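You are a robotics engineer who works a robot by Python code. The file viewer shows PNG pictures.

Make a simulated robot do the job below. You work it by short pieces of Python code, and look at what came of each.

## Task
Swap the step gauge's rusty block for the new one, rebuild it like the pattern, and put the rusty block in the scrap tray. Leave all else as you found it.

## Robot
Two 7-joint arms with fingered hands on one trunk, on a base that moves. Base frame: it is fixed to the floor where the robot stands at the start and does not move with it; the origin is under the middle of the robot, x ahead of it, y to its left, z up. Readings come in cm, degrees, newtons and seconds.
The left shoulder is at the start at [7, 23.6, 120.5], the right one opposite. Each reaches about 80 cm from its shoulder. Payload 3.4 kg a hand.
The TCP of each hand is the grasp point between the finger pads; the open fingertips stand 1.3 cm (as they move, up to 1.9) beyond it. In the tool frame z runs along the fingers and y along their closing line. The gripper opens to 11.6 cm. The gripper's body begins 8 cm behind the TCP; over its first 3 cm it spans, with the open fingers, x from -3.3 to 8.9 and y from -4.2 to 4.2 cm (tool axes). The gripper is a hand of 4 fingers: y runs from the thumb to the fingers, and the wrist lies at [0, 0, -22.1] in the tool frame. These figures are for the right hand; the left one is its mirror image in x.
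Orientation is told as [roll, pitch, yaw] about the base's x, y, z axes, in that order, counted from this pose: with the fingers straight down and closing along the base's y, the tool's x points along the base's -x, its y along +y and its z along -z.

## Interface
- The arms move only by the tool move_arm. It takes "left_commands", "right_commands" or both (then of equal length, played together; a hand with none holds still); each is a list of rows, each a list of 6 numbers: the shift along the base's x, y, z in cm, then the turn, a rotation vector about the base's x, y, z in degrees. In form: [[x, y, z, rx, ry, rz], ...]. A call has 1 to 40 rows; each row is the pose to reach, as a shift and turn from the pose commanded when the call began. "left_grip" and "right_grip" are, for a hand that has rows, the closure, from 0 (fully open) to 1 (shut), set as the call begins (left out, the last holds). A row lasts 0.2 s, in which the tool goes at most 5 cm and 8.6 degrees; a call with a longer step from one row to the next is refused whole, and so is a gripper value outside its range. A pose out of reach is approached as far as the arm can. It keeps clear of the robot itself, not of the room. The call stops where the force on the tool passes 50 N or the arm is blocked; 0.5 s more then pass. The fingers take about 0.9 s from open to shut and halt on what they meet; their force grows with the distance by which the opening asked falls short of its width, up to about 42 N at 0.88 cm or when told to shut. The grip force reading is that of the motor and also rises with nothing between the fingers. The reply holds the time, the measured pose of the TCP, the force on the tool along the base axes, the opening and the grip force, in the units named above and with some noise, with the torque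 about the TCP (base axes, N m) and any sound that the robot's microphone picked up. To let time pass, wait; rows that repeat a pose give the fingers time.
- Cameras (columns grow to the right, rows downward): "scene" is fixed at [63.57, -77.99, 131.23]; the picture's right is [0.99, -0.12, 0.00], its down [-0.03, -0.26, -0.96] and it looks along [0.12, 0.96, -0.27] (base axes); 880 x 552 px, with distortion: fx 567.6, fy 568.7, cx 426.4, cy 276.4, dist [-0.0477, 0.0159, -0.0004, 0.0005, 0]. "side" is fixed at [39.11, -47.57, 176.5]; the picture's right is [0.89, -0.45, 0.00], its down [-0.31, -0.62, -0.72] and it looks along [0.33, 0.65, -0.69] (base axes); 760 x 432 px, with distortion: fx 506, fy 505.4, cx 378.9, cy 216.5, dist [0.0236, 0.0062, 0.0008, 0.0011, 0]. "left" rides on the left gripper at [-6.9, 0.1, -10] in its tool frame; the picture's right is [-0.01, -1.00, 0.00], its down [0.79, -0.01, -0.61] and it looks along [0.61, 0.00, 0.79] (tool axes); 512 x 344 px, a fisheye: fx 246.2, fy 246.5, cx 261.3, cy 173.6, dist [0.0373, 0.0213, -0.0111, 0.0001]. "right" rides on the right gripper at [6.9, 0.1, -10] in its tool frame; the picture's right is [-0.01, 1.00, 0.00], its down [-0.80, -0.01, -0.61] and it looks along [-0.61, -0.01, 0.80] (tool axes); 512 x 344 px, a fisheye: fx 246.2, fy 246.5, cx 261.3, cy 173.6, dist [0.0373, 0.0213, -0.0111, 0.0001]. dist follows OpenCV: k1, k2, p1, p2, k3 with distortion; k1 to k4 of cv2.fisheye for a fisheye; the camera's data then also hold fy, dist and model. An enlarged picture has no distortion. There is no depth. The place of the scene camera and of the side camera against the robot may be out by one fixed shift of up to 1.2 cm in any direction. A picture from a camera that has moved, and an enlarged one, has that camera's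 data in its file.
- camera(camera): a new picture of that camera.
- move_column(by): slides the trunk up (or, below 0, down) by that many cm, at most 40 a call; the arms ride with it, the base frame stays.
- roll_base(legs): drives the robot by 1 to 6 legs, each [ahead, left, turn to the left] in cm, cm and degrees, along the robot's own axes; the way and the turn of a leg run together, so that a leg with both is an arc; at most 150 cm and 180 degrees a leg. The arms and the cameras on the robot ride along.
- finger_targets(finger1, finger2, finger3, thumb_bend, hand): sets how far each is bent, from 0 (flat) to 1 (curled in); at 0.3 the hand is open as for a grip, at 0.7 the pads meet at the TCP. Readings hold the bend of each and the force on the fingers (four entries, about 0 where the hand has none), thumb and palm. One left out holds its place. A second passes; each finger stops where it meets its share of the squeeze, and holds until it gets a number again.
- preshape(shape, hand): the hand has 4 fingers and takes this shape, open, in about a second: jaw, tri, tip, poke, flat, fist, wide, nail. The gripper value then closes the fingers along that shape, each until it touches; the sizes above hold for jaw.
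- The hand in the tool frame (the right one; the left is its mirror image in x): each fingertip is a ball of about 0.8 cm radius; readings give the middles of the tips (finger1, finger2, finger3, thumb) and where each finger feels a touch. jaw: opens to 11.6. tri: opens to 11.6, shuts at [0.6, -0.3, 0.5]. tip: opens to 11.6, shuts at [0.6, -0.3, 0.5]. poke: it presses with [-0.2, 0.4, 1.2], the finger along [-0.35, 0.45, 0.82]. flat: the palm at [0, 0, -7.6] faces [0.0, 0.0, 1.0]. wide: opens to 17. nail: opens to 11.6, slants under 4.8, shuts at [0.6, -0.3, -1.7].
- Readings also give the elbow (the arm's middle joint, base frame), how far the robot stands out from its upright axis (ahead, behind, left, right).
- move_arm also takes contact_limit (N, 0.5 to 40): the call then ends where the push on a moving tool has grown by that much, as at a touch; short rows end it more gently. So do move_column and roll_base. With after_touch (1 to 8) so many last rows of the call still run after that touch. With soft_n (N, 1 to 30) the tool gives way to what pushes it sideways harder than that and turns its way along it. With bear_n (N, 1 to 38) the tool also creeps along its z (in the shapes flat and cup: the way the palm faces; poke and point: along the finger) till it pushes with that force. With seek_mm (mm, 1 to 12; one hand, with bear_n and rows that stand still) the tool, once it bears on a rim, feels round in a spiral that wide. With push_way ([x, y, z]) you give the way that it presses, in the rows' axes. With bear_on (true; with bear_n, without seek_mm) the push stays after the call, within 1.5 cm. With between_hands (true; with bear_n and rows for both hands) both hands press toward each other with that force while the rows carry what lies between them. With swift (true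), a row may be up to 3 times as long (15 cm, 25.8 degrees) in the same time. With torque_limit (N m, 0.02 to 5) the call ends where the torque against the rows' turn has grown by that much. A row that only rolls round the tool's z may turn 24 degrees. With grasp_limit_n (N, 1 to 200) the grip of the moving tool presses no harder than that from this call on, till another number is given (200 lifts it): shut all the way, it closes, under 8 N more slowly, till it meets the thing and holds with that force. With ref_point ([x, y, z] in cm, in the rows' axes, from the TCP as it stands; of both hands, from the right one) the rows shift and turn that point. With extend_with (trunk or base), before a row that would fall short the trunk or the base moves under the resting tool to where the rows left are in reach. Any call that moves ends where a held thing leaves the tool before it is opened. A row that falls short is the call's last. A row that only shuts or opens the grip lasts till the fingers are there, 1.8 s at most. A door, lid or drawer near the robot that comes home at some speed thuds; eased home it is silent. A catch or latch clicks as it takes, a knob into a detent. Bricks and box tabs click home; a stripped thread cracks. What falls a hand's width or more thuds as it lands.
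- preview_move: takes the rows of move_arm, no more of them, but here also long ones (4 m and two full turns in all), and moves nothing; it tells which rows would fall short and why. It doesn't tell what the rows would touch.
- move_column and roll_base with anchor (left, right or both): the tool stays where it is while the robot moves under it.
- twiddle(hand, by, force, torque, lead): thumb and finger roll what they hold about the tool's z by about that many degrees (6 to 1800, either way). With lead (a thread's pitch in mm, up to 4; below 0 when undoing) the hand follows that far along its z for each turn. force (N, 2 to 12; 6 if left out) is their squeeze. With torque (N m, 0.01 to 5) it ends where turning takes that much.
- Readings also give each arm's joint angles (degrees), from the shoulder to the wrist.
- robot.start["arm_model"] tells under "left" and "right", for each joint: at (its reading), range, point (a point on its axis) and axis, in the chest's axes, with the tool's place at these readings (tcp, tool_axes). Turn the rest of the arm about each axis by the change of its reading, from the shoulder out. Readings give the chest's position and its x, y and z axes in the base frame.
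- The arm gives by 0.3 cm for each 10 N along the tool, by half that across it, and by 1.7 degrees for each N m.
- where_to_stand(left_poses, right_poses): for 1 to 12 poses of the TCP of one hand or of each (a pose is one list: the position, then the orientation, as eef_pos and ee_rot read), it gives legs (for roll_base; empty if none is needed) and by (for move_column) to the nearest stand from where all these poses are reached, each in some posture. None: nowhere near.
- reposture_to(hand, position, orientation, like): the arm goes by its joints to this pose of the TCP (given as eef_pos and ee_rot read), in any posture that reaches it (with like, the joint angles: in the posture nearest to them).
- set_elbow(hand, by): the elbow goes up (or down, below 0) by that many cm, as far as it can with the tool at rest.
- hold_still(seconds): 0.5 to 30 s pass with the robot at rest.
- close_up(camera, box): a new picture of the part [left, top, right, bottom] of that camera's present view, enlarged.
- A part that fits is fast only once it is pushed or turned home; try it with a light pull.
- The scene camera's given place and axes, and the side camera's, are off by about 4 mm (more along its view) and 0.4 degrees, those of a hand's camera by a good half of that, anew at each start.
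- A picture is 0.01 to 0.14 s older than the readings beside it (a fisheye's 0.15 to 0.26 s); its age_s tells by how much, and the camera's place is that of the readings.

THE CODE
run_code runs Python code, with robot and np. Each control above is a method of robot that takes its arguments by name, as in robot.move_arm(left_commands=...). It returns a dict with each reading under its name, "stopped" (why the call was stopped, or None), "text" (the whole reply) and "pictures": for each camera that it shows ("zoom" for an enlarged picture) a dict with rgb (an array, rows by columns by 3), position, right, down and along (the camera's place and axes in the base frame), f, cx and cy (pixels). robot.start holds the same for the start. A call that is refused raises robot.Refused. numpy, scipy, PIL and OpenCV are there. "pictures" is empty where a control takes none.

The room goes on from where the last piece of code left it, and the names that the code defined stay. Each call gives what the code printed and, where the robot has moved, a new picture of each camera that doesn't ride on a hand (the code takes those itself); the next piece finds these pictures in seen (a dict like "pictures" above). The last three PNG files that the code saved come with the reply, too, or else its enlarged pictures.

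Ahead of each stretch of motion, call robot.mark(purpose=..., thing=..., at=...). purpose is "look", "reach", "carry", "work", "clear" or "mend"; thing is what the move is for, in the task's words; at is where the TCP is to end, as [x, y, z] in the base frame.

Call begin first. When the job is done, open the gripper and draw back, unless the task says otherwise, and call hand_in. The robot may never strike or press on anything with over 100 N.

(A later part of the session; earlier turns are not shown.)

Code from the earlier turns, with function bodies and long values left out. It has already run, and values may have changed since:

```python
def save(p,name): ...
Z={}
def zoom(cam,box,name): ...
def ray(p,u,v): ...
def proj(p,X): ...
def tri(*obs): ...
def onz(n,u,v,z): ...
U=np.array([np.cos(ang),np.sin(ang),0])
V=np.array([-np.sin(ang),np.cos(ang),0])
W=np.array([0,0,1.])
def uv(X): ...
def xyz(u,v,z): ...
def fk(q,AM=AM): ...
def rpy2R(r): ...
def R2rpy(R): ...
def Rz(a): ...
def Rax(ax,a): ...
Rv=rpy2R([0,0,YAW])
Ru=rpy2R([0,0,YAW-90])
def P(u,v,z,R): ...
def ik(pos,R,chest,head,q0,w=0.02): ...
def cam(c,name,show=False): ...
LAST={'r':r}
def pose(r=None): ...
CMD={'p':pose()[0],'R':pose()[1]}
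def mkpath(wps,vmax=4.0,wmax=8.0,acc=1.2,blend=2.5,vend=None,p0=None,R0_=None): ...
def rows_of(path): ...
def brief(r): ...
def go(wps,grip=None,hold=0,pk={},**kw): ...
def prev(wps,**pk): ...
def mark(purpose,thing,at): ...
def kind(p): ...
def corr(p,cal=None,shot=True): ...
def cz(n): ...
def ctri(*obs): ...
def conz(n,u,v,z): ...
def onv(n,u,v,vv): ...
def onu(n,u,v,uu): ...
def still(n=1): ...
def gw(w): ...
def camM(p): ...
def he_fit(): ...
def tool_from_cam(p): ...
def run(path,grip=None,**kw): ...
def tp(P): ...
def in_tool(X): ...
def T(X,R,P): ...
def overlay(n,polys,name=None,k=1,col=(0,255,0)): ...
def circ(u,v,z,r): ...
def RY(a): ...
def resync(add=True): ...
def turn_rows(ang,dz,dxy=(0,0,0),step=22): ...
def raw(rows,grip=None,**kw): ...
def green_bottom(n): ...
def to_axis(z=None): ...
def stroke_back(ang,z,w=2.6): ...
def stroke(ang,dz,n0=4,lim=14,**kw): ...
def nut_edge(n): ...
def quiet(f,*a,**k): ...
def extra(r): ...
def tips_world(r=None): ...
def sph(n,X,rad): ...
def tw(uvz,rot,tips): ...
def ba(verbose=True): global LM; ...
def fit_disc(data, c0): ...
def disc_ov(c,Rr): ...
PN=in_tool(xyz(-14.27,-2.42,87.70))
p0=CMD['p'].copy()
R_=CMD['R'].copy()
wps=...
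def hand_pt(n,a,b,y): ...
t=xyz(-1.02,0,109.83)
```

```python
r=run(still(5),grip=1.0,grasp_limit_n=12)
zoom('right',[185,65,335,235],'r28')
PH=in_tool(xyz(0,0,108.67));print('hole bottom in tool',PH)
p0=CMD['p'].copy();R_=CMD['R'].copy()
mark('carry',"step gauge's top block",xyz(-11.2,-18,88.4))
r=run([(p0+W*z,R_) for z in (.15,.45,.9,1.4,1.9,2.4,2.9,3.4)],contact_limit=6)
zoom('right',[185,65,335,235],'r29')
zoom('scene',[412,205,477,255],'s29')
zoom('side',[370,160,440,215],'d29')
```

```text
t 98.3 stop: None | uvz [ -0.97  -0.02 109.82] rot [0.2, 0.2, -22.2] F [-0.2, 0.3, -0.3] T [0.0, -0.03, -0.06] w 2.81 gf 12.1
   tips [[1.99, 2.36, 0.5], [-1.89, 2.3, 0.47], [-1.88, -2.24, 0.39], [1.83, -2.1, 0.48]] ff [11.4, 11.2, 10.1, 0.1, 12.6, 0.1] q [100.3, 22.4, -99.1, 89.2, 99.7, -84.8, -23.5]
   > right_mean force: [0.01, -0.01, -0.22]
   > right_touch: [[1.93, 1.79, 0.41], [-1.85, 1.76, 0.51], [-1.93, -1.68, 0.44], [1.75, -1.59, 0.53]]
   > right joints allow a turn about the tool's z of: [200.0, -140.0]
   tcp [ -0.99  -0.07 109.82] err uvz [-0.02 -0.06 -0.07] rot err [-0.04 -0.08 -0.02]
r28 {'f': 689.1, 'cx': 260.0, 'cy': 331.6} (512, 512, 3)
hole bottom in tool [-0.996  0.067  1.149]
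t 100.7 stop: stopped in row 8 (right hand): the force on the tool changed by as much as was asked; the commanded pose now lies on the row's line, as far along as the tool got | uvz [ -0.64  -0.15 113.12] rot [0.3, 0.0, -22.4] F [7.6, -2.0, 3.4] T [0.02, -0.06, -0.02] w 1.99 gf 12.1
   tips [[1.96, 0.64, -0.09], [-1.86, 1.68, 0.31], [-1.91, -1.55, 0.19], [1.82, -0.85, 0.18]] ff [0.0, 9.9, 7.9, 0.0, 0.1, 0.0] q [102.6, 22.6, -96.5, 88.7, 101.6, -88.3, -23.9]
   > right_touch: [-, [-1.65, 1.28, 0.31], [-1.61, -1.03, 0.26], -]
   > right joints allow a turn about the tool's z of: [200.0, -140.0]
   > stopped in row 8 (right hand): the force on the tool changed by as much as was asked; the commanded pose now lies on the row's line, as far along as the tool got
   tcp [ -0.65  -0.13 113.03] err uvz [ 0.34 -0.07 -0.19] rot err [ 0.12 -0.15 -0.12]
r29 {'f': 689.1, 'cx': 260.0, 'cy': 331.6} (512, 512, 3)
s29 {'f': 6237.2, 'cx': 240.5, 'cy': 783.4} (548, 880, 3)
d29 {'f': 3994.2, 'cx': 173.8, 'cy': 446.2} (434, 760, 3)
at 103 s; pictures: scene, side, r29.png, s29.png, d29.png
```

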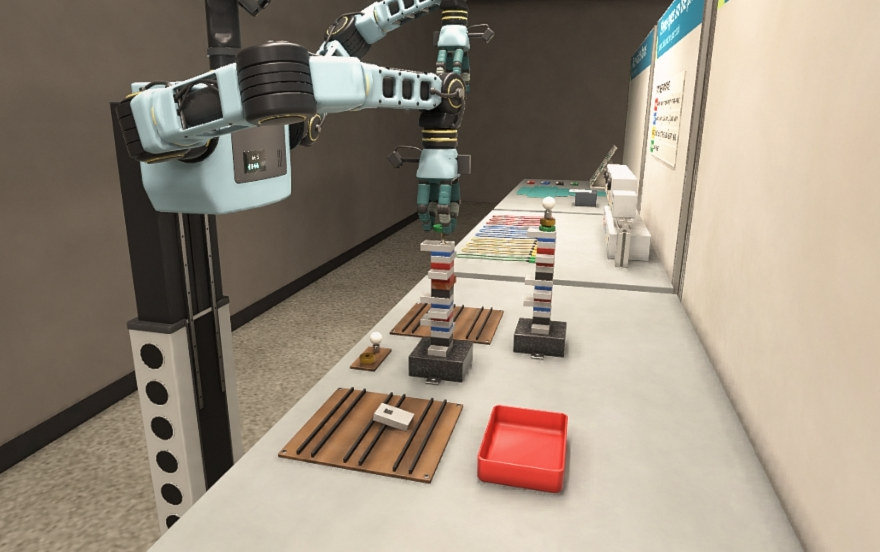

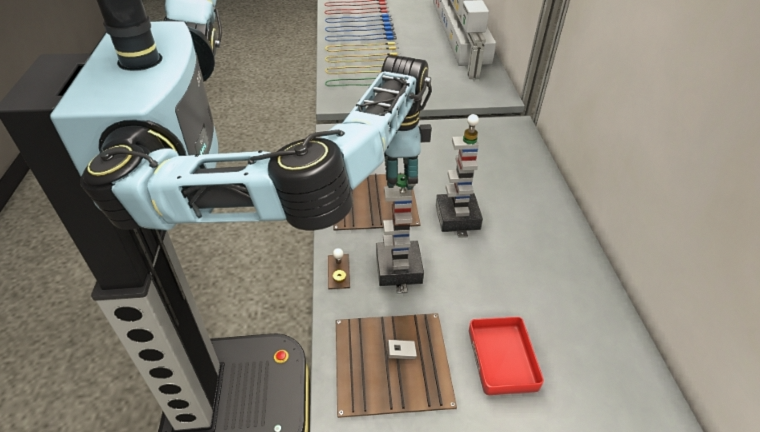

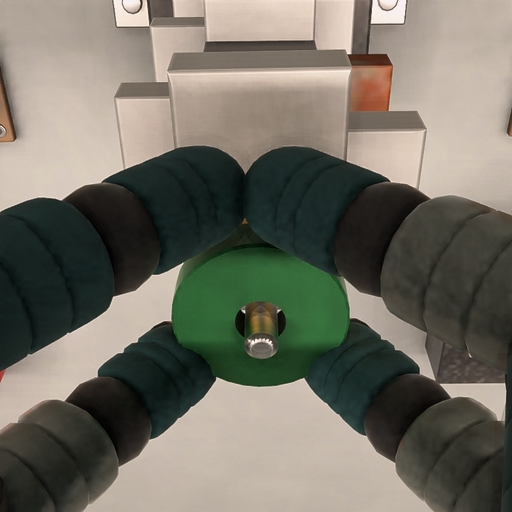

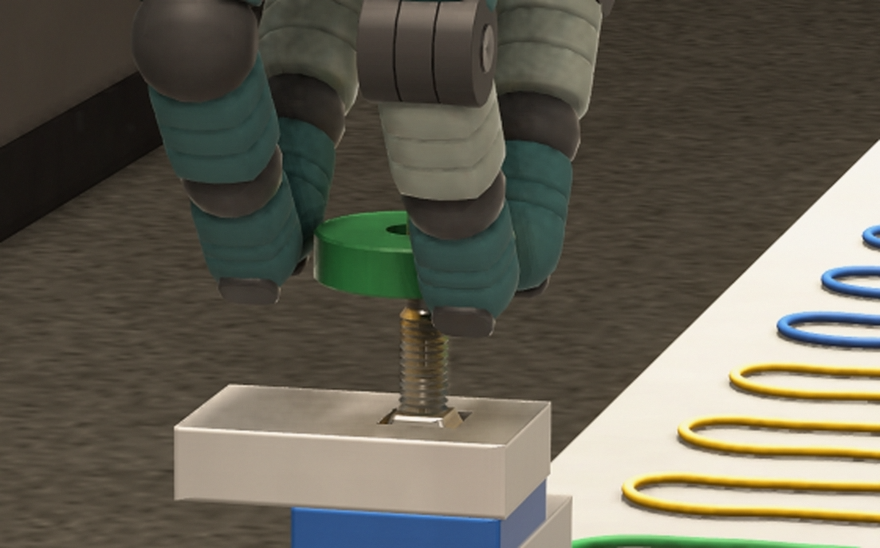

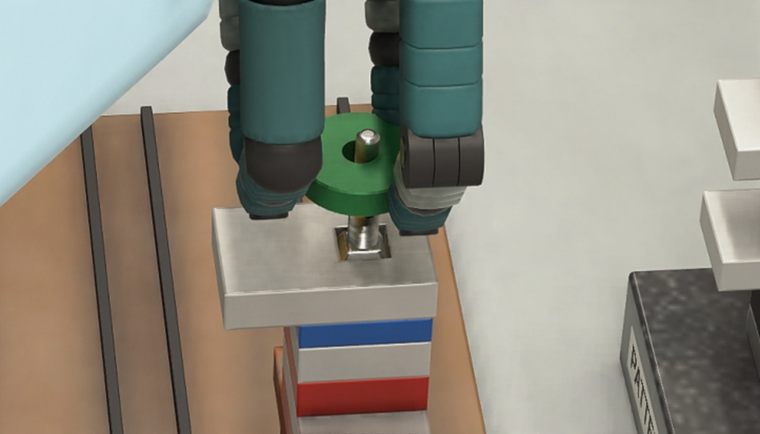

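```python
save(Z['r28'],'r28.png')
zoom('scene',[425,218,461,248],'s30')
zoom('side',[388,172,420,198],'d30')
```

```text
s30 {'f': 8456.4, 'cx': 192.5, 'cy': 919.4} (548, 880, 3)
d30 {'f': 8082.5, 'cx': -21.2, 'cy': 720.9} (434, 760, 3)
at 105 s; pictures: r28.png, s30.png, d30.png
```

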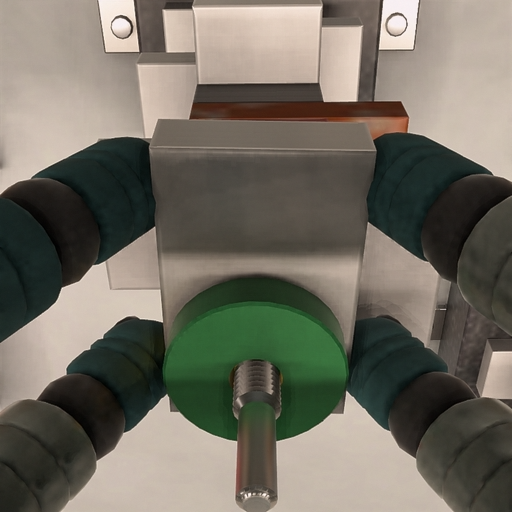

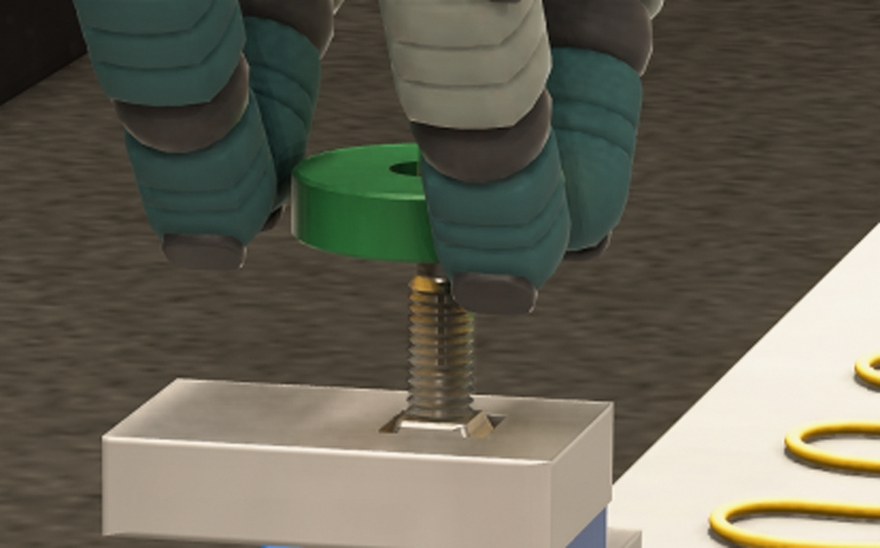

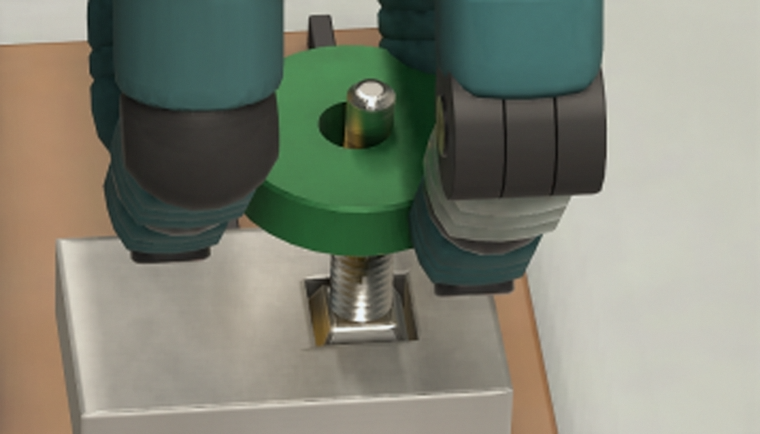

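```python
mark('mend',"step gauge's washer",xyz(0,0,113.1))
resync(False)
r=run([(xyz(-0.4,-0.06,113.08),Rv),(xyz(-0.05,0,113.1),Rv)]+[(xyz(-0.05,0,113.1),Rv)]*2,grip=gw(0.45))
zoom('right',[205,105,315,225],'r31')
zoom('scene',[425,213,461,243],'s31')
zoom('side',[385,165,425,198],'d31')
```

```text
t 107.1 stop: None | uvz [ -0.22   0.04 113.  ] rot [-0.2, -0.2, -21.9] F [5.0, -0.5, 0.7] T [-0.01, -0.01, 0.03] w 1.32 gf 12.0
   tips [[1.96, 0.7, -0.02], [-1.84, 0.99, 0.15], [-1.96, -0.96, 0.26], [1.9, -0.64, 0.12]] ff [0.0, 9.3, 8.7, 0.1, 0.1, 0.0] q [102.5, 21.6, -96.5, 87.2, 101.2, -88.7, -24.7]
   > right_mean force: [5.89, -0.55, 0.49]
   > right_touch: [-, [-1.51, 0.69, 0.18], [-1.45, -0.78, 0.2], -]
   > right joints allow a turn about the tool's z of: [200.0, -140.0]
   tcp [ -0.25   0.09 112.99] err uvz [-0.2   0.09 -0.11] rot err [-0.2  -0.21  0.18]
r31 {'f': 1016.4, 'cx': 261.5, 'cy': 293.8} (512, 512, 3)
s31 {'f': 8456.4, 'cx': 192.5, 'cy': 994.0} (548, 880, 3)
d31 {'f': 6653.9, 'cx': 37.1, 'cy': 678.2} (434, 760, 3)
at 107 s; pictures: scene, side, r31.png, s31.png, d31.png
```

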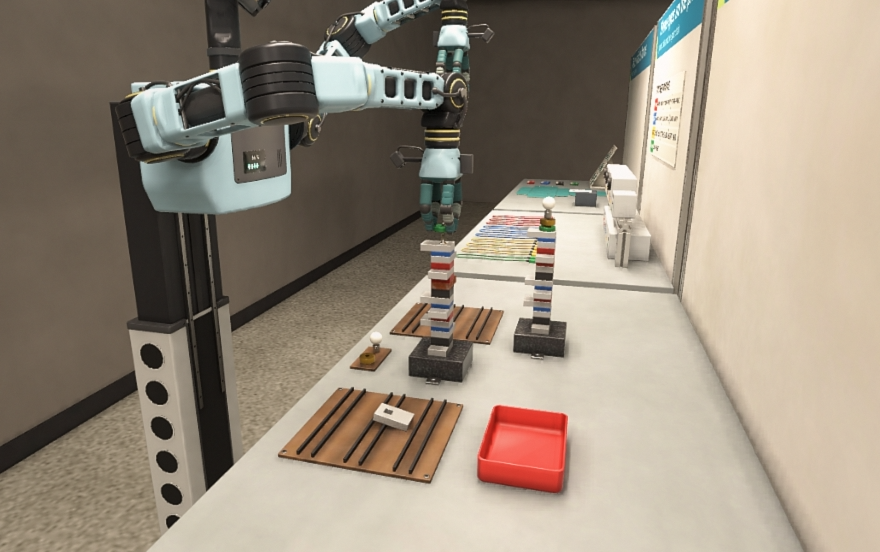

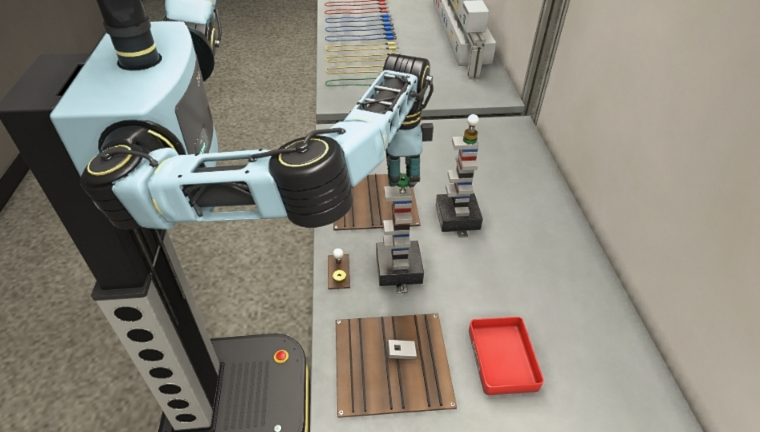

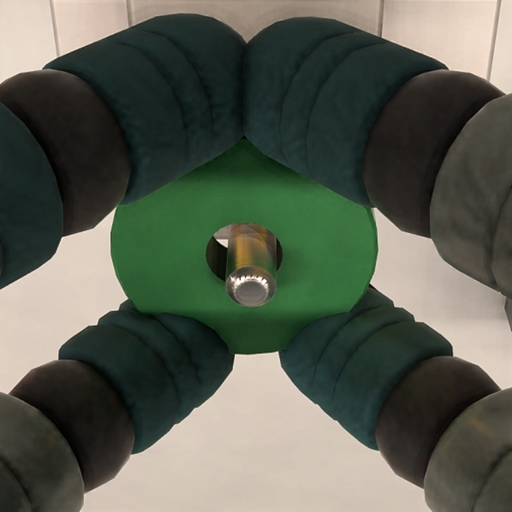

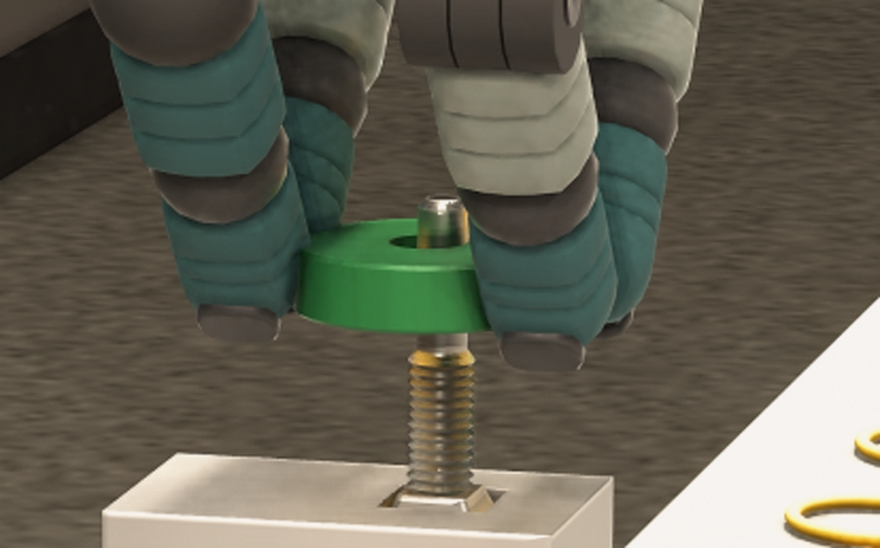

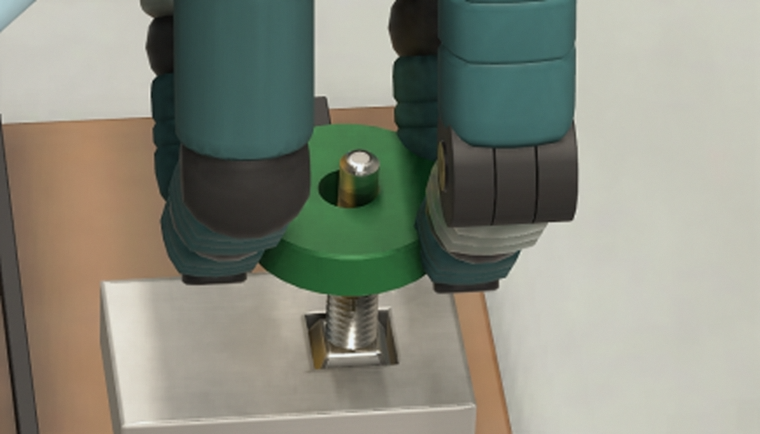

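```python
r=run([(xyz(0,0,112.9),Rv),(xyz(0,0,112.7),Rv)],grip=gw(4.6))
zoom('right',[205,85,315,225],'r32')
zoom('scene',[425,218,461,248],'s32')
```

```text
t 108.2 stop: None | uvz [ -0.19  -0.14 112.59] rot [0.0, 0.1, -22.3] F [-0.3, -0.9, 0.0] T [0.01, -0.03, 0.03] w 4.67 gf 0.1
   tips [[1.97, 3.06, 0.4], [-1.92, 3.14, 0.49], [-1.94, -3.07, 0.49], [1.9, -3.11, 0.46]] ff [0.0, 0.0, 0.0, 0.0, 0.0, 0.1] q [101.9, 21.7, -96.6, 86.6, 101.2, -88.4, -25.0]
   > right joints allow a turn about the tool's z of: [200.0, -140.0]
   tcp [ -0.23  -0.13 112.63] err uvz [-0.23 -0.13 -0.07] rot err [-0.04  0.09 -0.22]
r32 {'f': 861.5, 'cx': 260.8, 'cy': 327.0} (512, 512, 3)
s32 {'f': 8456.4, 'cx': 192.5, 'cy': 919.4} (548, 880, 3)
at 108 s; pictures: scene, side, r32.png, s32.png
```

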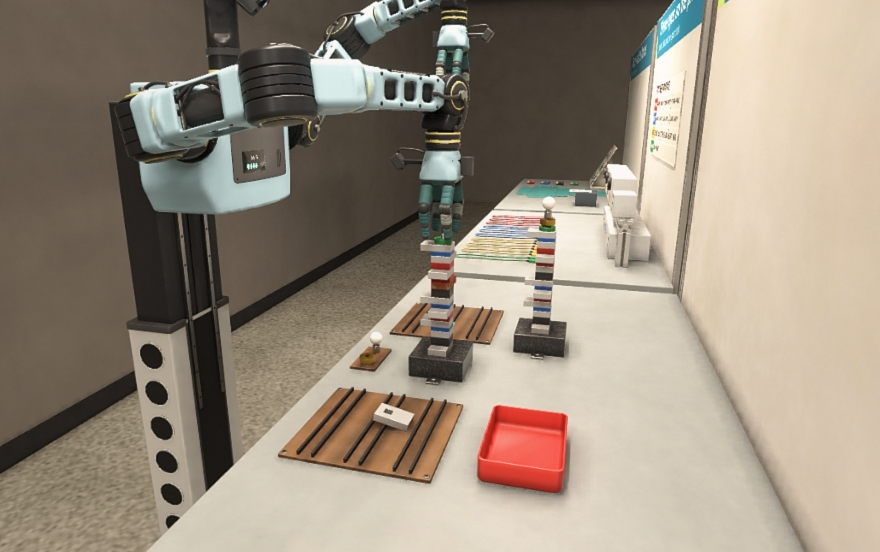

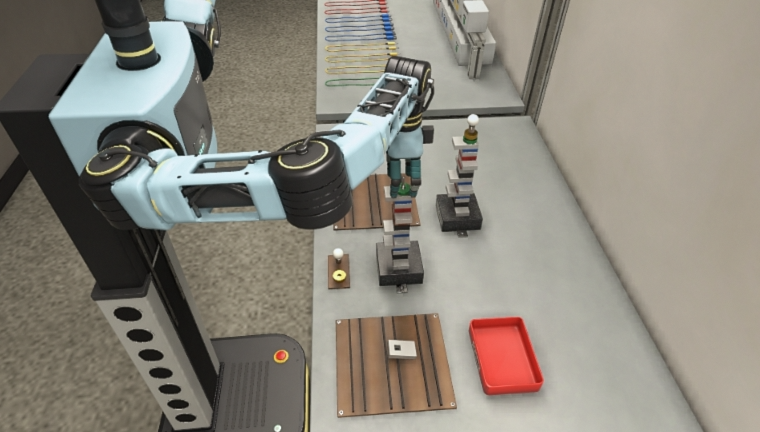

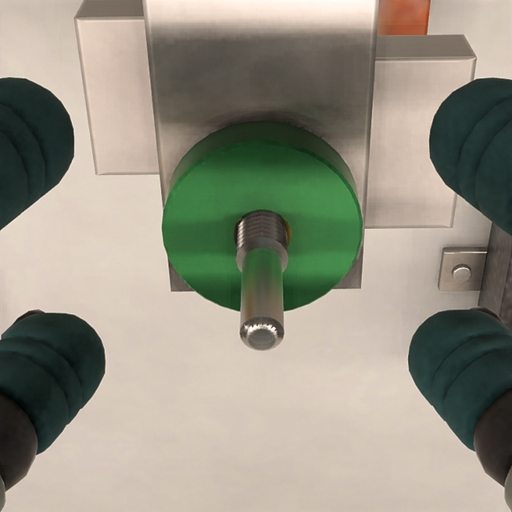

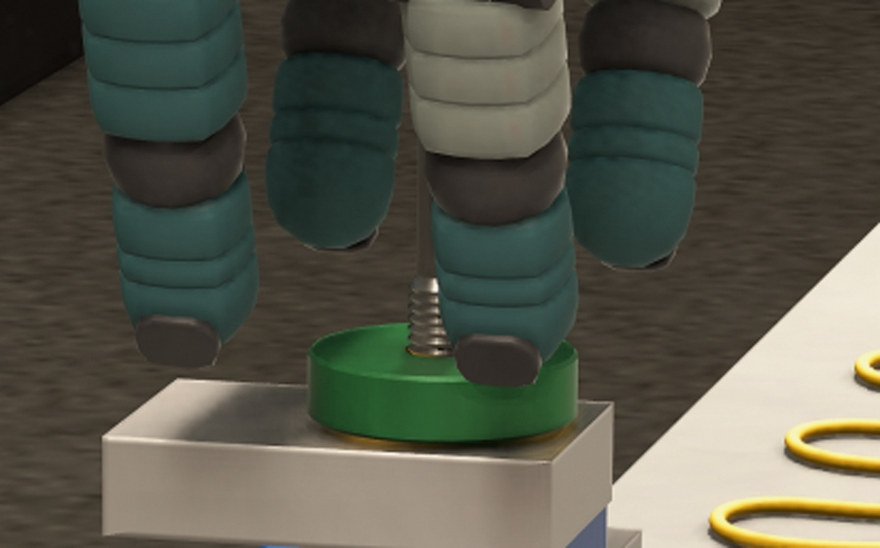

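```python
t=xyz(-1.02,0,109.78)
mark('mend',"step gauge's top block",t)
r=go([(t,Rv)],pk=dict(vmax=1.5),hold=1)
e=uv(CMD['p'])
r=run([(t,Rv)]*5,grip=1.0,grasp_limit_n=8)
zoom('scene',[412,220,472,260],'s33')
p0=CMD['p'].copy();R_=CMD['R'].copy()
r=run([(p0+W*z,R_) for z in (.15,.3,.5,.5,.5)],contact_limit=6)
zoom('scene',[412,220,472,260],'s34')
zoom('right',[185,65,335,235],'r34')
```

```text
t 109.5 stop: None | uvz [ -1.03   0.34 109.66] rot [-0.1, 0.2, -22.1] F [0.1, 0.0, -0.3] T [-0.01, 0.01, -0.02] w 4.66 gf 0.1
   tips [[1.97, 3.06, 0.4], [-1.92, 3.14, 0.49], [-1.94, -3.07, 0.49], [1.92, -3.08, 0.41]] ff [0.1, 0.0, 0.0, 0.0, 0.1, 0.0] q [99.2, 21.8, -97.9, 88.9, 98.6, -85.7, -23.0]
   > right joints allow a turn about the tool's z of: [200.0, -140.0]
   tcp [ -1.05   0.3  109.69] err uvz [-0.03  0.3  -0.09] rot err [-0.09  0.14 -0.05]
t 111.0 stop: None | uvz [ -0.99   0.   109.8 ] rot [0.0, 0.2, -22.1] F [0.3, 0.7, 1.0] T [-0.02, 0.01, -0.02] w 3.1 gf 7.7
   tips [[1.89, 2.27, 0.42], [-1.86, 2.29, 0.53], [-1.95, -2.27, 0.35], [1.81, -2.2, 0.29]] ff [7.3, 7.0, 6.6, 0.0, 7.5, 0.0] q [99.2, 22.3, -97.9, 89.3, 98.5, -85.7, -23.1]
   > right_mean force: [0.0, -0.13, -0.05]
   > right_touch: [[1.81, 1.71, 0.45], [-1.84, 1.72, 0.5], [-1.9, -1.75, 0.39], [1.94, -1.64, 0.47]]
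   > right joints allow a turn about the tool's z of: [200.0, -140.0]
   tcp [ -0.99   0.01 109.76] err uvz [ 0.03  0.01 -0.02] rot err [-0.02  0.14 -0.06]
s33 {'f': 7786.4, 'cx': 225.6, 'cy': 772.6} (548, 880, 3)
t 112.2 stop: None | uvz [ -0.92   0.   110.19] rot [-0.1, 0.2, -22.0] F [-0.6, 3.5, -3.6] T [0.01, 0.01, 0.01] w 3.1 gf 7.9
   tips [[1.89, 2.27, 0.42], [-1.86, 2.29, 0.53], [-1.95, -2.27, 0.35], [1.81, -2.2, 0.29]] ff [7.5, 7.8, 6.0, 0.1, 6.6, 0.0] q [99.5, 22.6, -97.5, 89.3, 98.9, -86.3, -23.5]
   > right_mean force: [-0.62, 2.89, -3.75]
   > right_touch: [[1.87, 1.71, 0.48], [-1.91, 1.64, 0.47], [-1.89, -1.7, 0.44], [1.88, -1.68, 0.38]]
   > right joints allow a turn about the tool's z of: [200.0, -140.0]
   tcp [ -0.96  -0.04 110.26] err uvz [ 0.03 -0.05  0.01] rot err [-0.07  0.04  0.09]
s34 {'f': 7786.4, 'cx': 225.6, 'cy': 772.6} (548, 880, 3)
r34 {'f': 689.1, 'cx': 260.0, 'cy': 331.6} (512, 512, 3)
at 112 s; pictures: scene, side, s33.png, s34.png, r34.png
```

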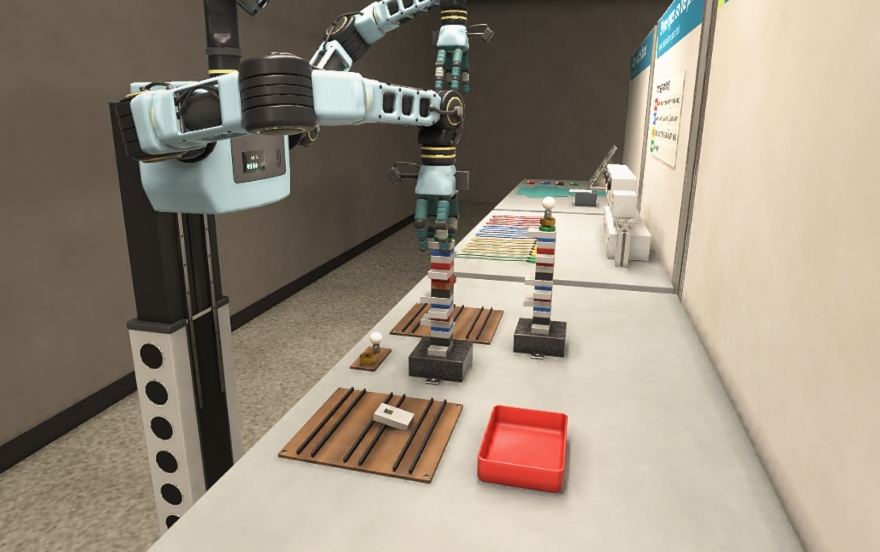

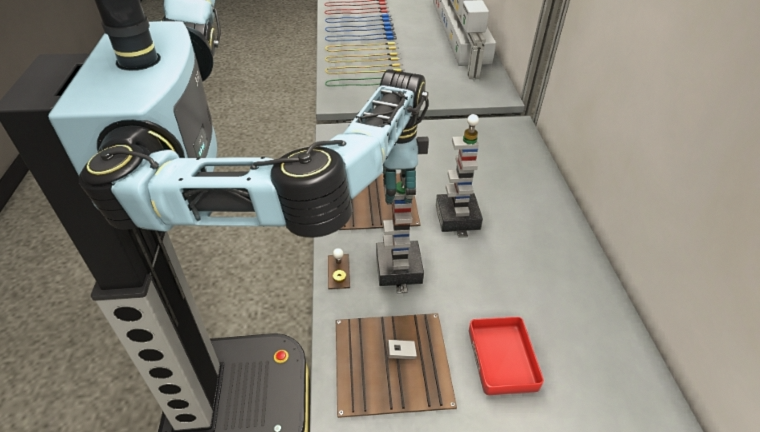

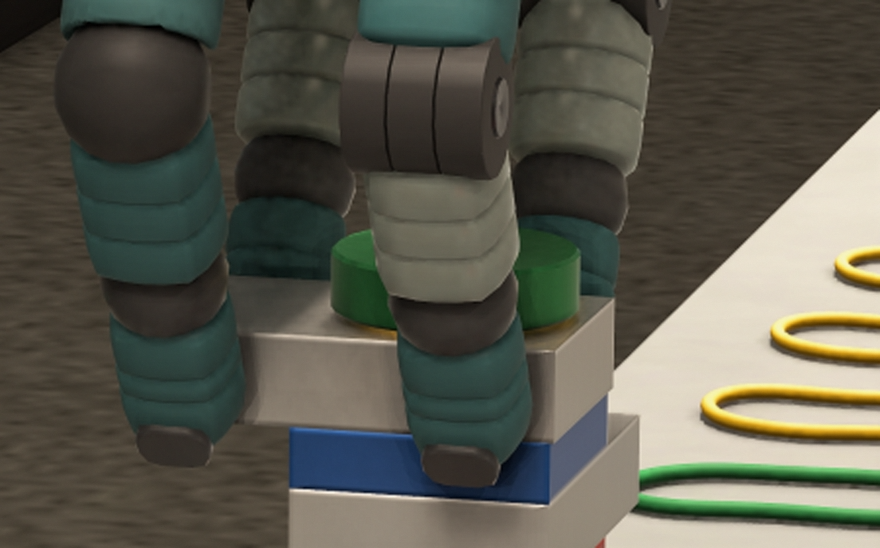

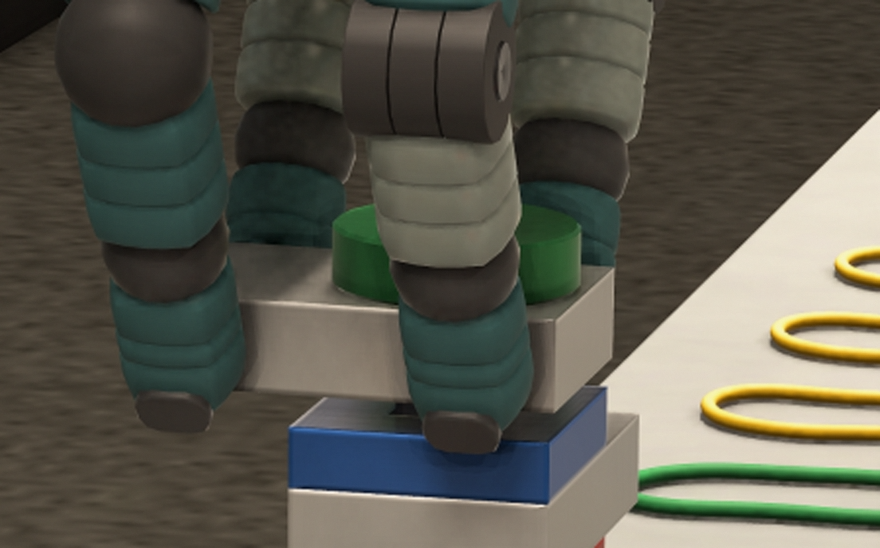

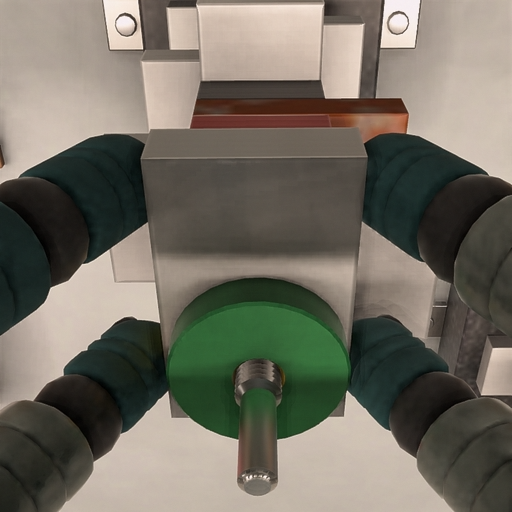

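```python
def Fuv(r=None):
    r=r or LAST['r'];F=np.array(r.get('right_mean force',r['right_force']),float);return np.array([F@U,F@V,F[2]]).round(2)
print(Fuv())
p0=CMD['p'].copy()-U*0.04+V*0.07;R_=CMD['R'].copy()
r=run([(p0+W*z,R_) for z in (.2,.5,.8,.8,.8)],contact_limit=5)
print(Fuv())
zoom('scene',[412,215,472,255],'s35')
zoom('right',[185,65,335,235],'r35')
```

```text
[-1.66  2.44 -3.75]
t 113.8 stop: None | uvz [ -0.86  -0.24 111.09] rot [-0.1, -0.1, -21.7] F [-0.5, 0.1, -1.7] T [-0.03, -0.01, 0.02] w 3.03 gf 8.1
   tips [[1.89, 2.27, 0.42], [-1.86, 2.29, 0.53], [-1.95, -2.27, 0.35], [1.81, -2.2, 0.29]] ff [7.2, 7.0, 6.8, 0.1, 7.1, 0.1] q [100.2, 22.7, -96.8, 89.2, 99.2, -87.2, -23.9]
   > right_mean force: [-0.29, 0.49, -1.74]
   > right_touch: [[1.92, 1.72, 0.46], [-1.93, 1.71, 0.54], [-1.95, -1.71, 0.4], [1.86, -1.72, 0.39]]
   > right joints allow a turn about the tool's z of: [200.0, -140.0]
   tcp [ -0.82  -0.2  111.09] err uvz [ 0.18 -0.23  0.03] rot err [ 0.04 -0.32  0.32]
[-0.45  0.34 -1.74]
s35 {'f': 7803.1, 'cx': 225.2, 'cy': 842.5} (548, 880, 3)
r35 {'f': 689.1, 'cx': 260.0, 'cy': 331.6} (512, 512, 3)
at 114 s; pictures: scene, side, s35.png, r35.png
```

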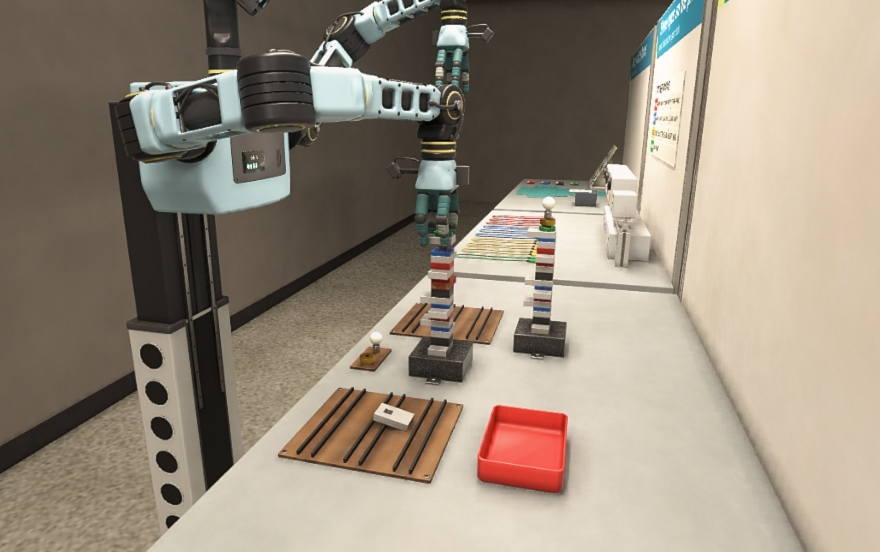

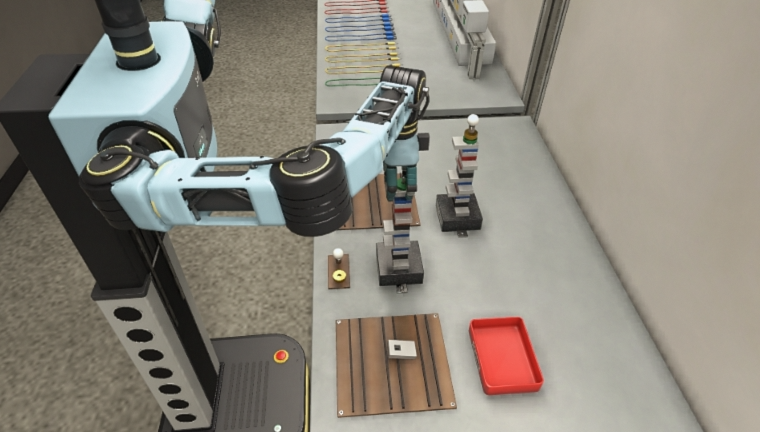

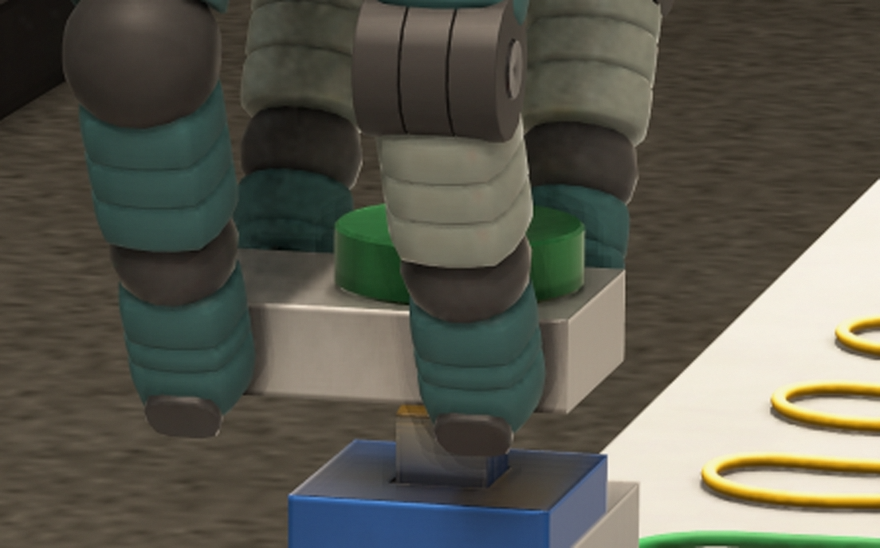

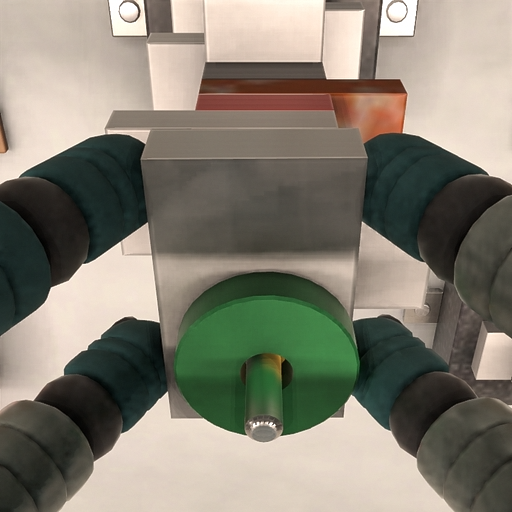

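```python
mark('carry',"step gauge's top block and washer",xyz(-11.2,-18,88.35))
r=run([(xyz(-0.95,-0.08,z),Rv) for z in (111.5,112,112.5,113,113.5,114,114.5,115)],contact_limit=4)
zoom('right',[185,65,335,235],'r36')
```

```text
t 116.1 stop: None | uvz [ -1.    -0.1  114.93] rot [0.2, 0.2, -22.3] F [0.5, -0.2, -1.7] T [-0.02, -0.01, 0.01] w 3.03 gf 7.6
   tips [[1.89, 2.27, 0.42], [-1.86, 2.29, 0.53], [-1.95, -2.27, 0.35], [1.81, -2.2, 0.29]] ff [7.0, 7.0, 6.7, 0.0, 7.2, 0.0] q [103.9, 22.4, -94.9, 88.1, 102.8, -90.6, -23.9]
   > right_touch: [[1.87, 1.67, 0.4], [-1.85, 1.7, 0.38], [-1.88, -1.73, 0.37], [1.88, -1.69, 0.42]]
   > right joints allow a turn about the tool's z of: [200.0, -140.0]
   tcp [ -1.01  -0.06 114.97] err uvz [-0.06  0.02 -0.03] rot err [ 0.17  0.18 -0.18]
r36 {'f': 689.1, 'cx': 260.0, 'cy': 331.6} (512, 512, 3)
at 116 s; pictures: scene, side, r36.png
```

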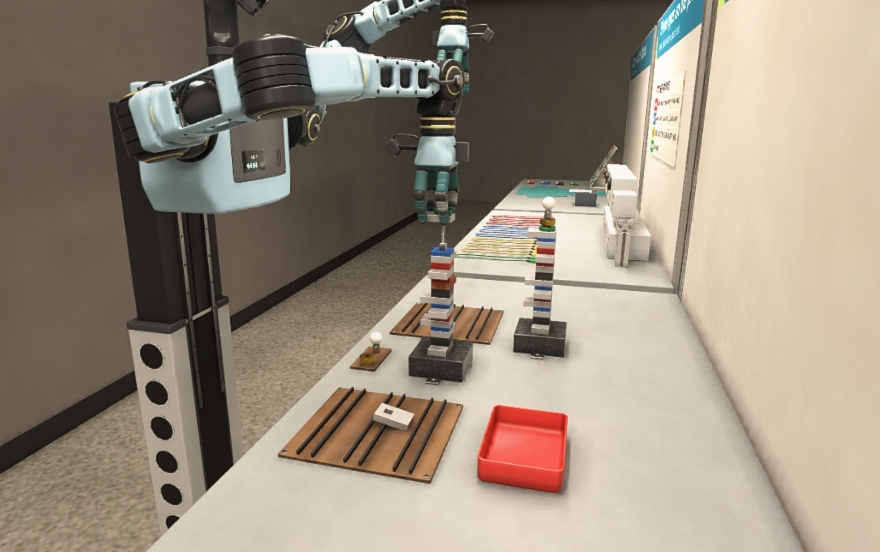

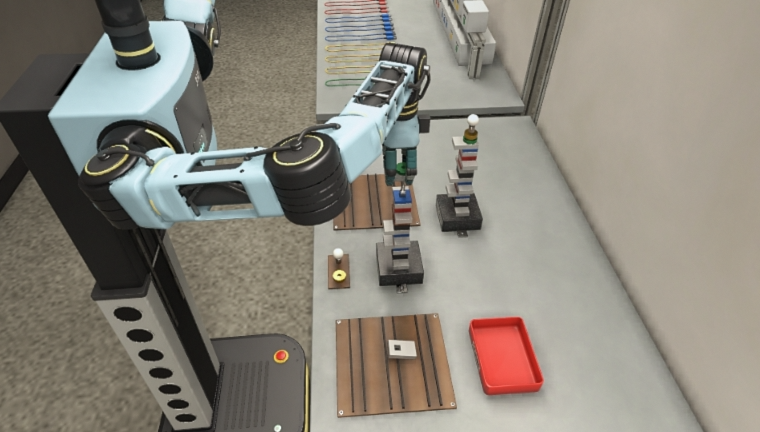

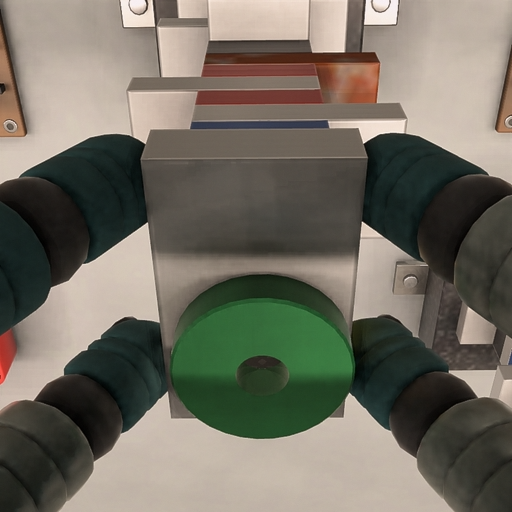

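```python
GRIP_A=dict(tcp=uv(CMD['p']))
wps=[(xyz(-1.0,0,117.3),Rv,1.5),(xyz(-9,-13,116),Rv),(xyz(-11.2,-18,100),Rv),(xyz(-11.2,-18,89.3),Rv,2.5)]
prev(wps,blend=5,vmax=3.2,acc=.9)
r=go(wps,pk=dict(blend=5,vmax=3.2,acc=.9),hold=1)
zoom('right',[160,20,360,235],'r37')
zoom('scene',[300,370,380,430],'s37')
```

```text
every row is in reach
right fingertips at the last pose, as now bent (base frame): [[60.4, 10.1, 89.0], [63.9, 8.6, 88.9], [62.2, 4.4, 89.0], [58.7, 5.9, 89.0]]
t 120.4 stop: None | uvz [-11.25 -17.75  89.38] rot [-0.1, -0.1, -22.2] F [-0.5, 0.3, -2.2] T [0.02, 0.02, 0.01] w 3.1 gf 8.3
   tips [[1.89, 2.27, 0.42], [-1.93, 2.19, 0.44], [-1.95, -2.27, 0.35], [1.9, -2.27, 0.4]] ff [6.7, 7.7, 7.4, 0.0, 6.9, 0.0] q [80.4, 57.6, -114.6, 115.7, 69.1, -63.5, -24.9]
   > right_touch: [[1.9, 1.66, 0.38], [-1.94, 1.75, 0.4], [-1.84, -1.66, 0.46], [1.93, -1.74, 0.36]]
   > right joints allow a turn about the tool's z of: [200.0, -150.0]
   tcp [-11.32 -17.8   89.44] err uvz [-0.12  0.2   0.14] rot err [-0.11 -0.09 -0.11]
r37 {'f': 505.7, 'cx': 259.4, 'cy': 376.8} (512, 512, 3)
s37 {'f': 5128.7, 'cx': 1224.6, 'cy': -845.5} (548, 880, 3)
at 120 s; pictures: scene, side, r37.png, s37.png
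```

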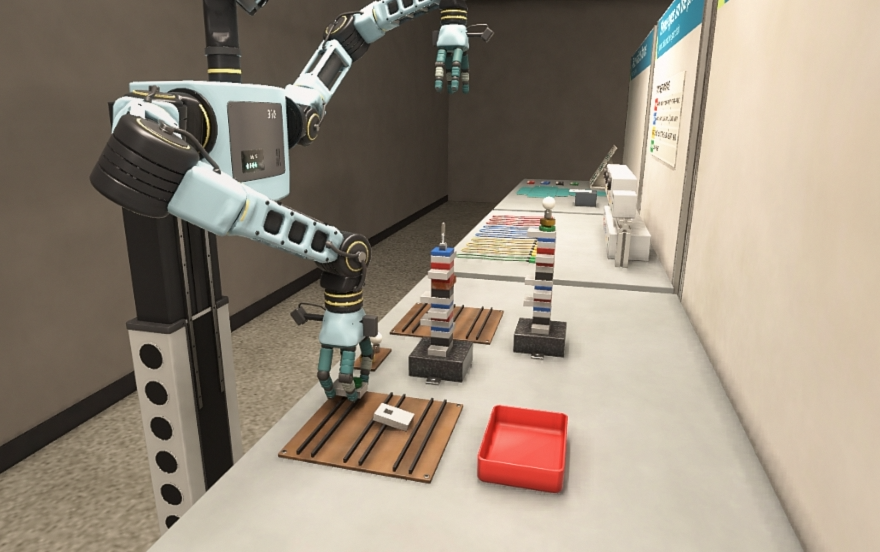

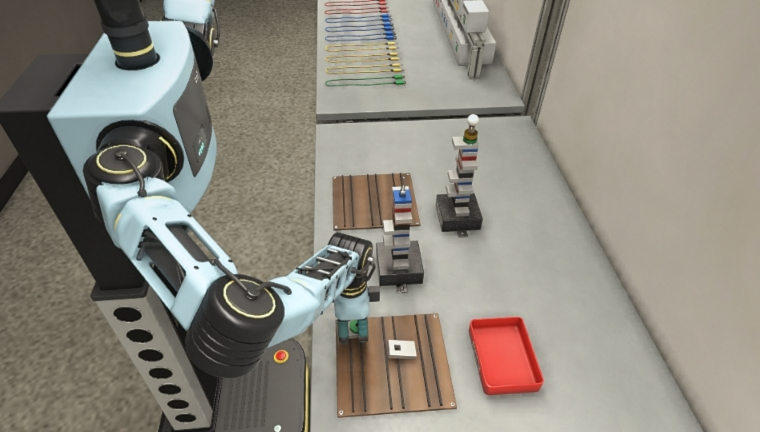

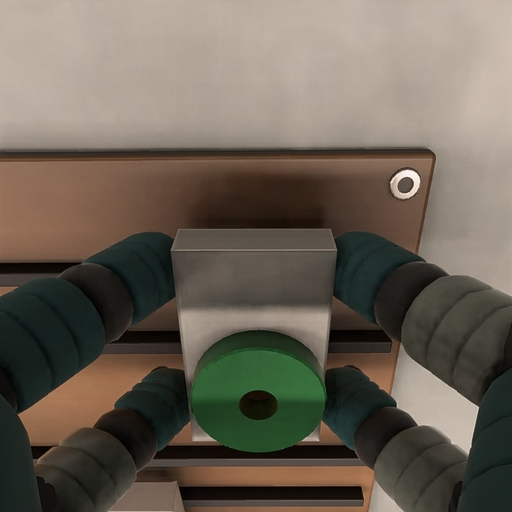

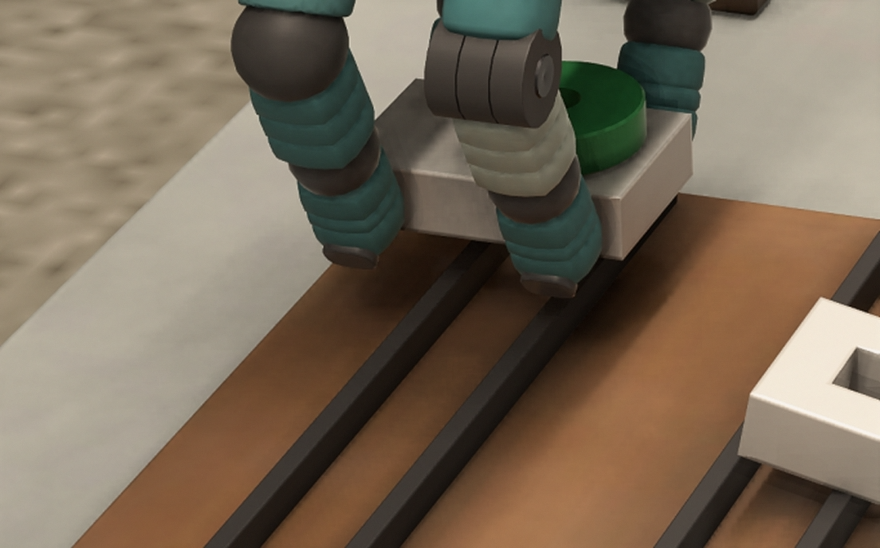

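```python
R_=CMD['R'].copy()
r=run([(xyz(-11.22,-17.9,z),Rv) for z in (89.0,88.65,88.45,88.3,88.15,88.0)],contact_limit=2.2)
PARK={'A':dict(p=CMD['p'].copy(),R=CMD['R'].copy())}
zoom('scene',[300,370,380,430],'s38')
if r['stopped'] and CMD['p'][2]<88.55:
    mark('clear',"step gauge's top block",CMD['p']+W*3)
    r=run(still(1),grip=gw(4.6))
    zoom('right',[185,65,335,235],'r38')
    p0=CMD['p'].copy()
    wps=[(p0+W*3,Rv,2.0),(xyz(-10.5,-16,104),RY(-20)),(xyz(-5,-6,118),RY(-65)),(xyz(0,1.0,117.5),Ru),(xyz(0,1.0,110),Ru,2.2)]
    mark('reach',"step gauge's second block",xyz(0,1,107.8))
    r=go(wps,pk=dict(blend=4),hold=1)
    zoom('right',[185,65,335,235],'r39')
```

```text
t 121.8 stop: stopped in row 4 (right hand): the force on the tool changed by as much as was asked; the commanded pose now lies on the row's line, as far along as the tool got | uvz [-11.3  -18.12  88.54] rot [0.0, -0.2, -22.2] F [-0.2, 0.0, -0.2] T [-0.01, -0.02, 0.01] w 3.11 gf 8.1
   tips [[1.89, 2.27, 0.42], [-1.93, 2.19, 0.44], [-1.95, -2.27, 0.35], [1.9, -2.27, 0.4]] ff [6.7, 8.2, 7.5, 0.0, 7.0, 0.0] q [79.4, 57.2, -114.6, 114.5, 68.5, -62.5, -25.3]
   > right_touch: [[1.95, 1.68, 0.4], [-1.73, 1.77, 0.55], [-1.87, -1.62, 0.38], [1.98, -1.6, 0.42]]
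   > right joints allow a turn about the tool's z of: [200.0, -150.0]
   > stopped in row 4 (right hand): the force on the tool changed by as much as was asked; the commanded pose now lies on the row's line, as far along as the tool got
   tcp [-11.24 -18.11  88.62] err uvz [-0.02 -0.21  0.62] rot err [-0.02 -0.22 -0.12]
s38 {'f': 5128.7, 'cx': 1224.6, 'cy': -845.5} (548, 880, 3)
at 122 s; pictures: scene, side, s38.png
```

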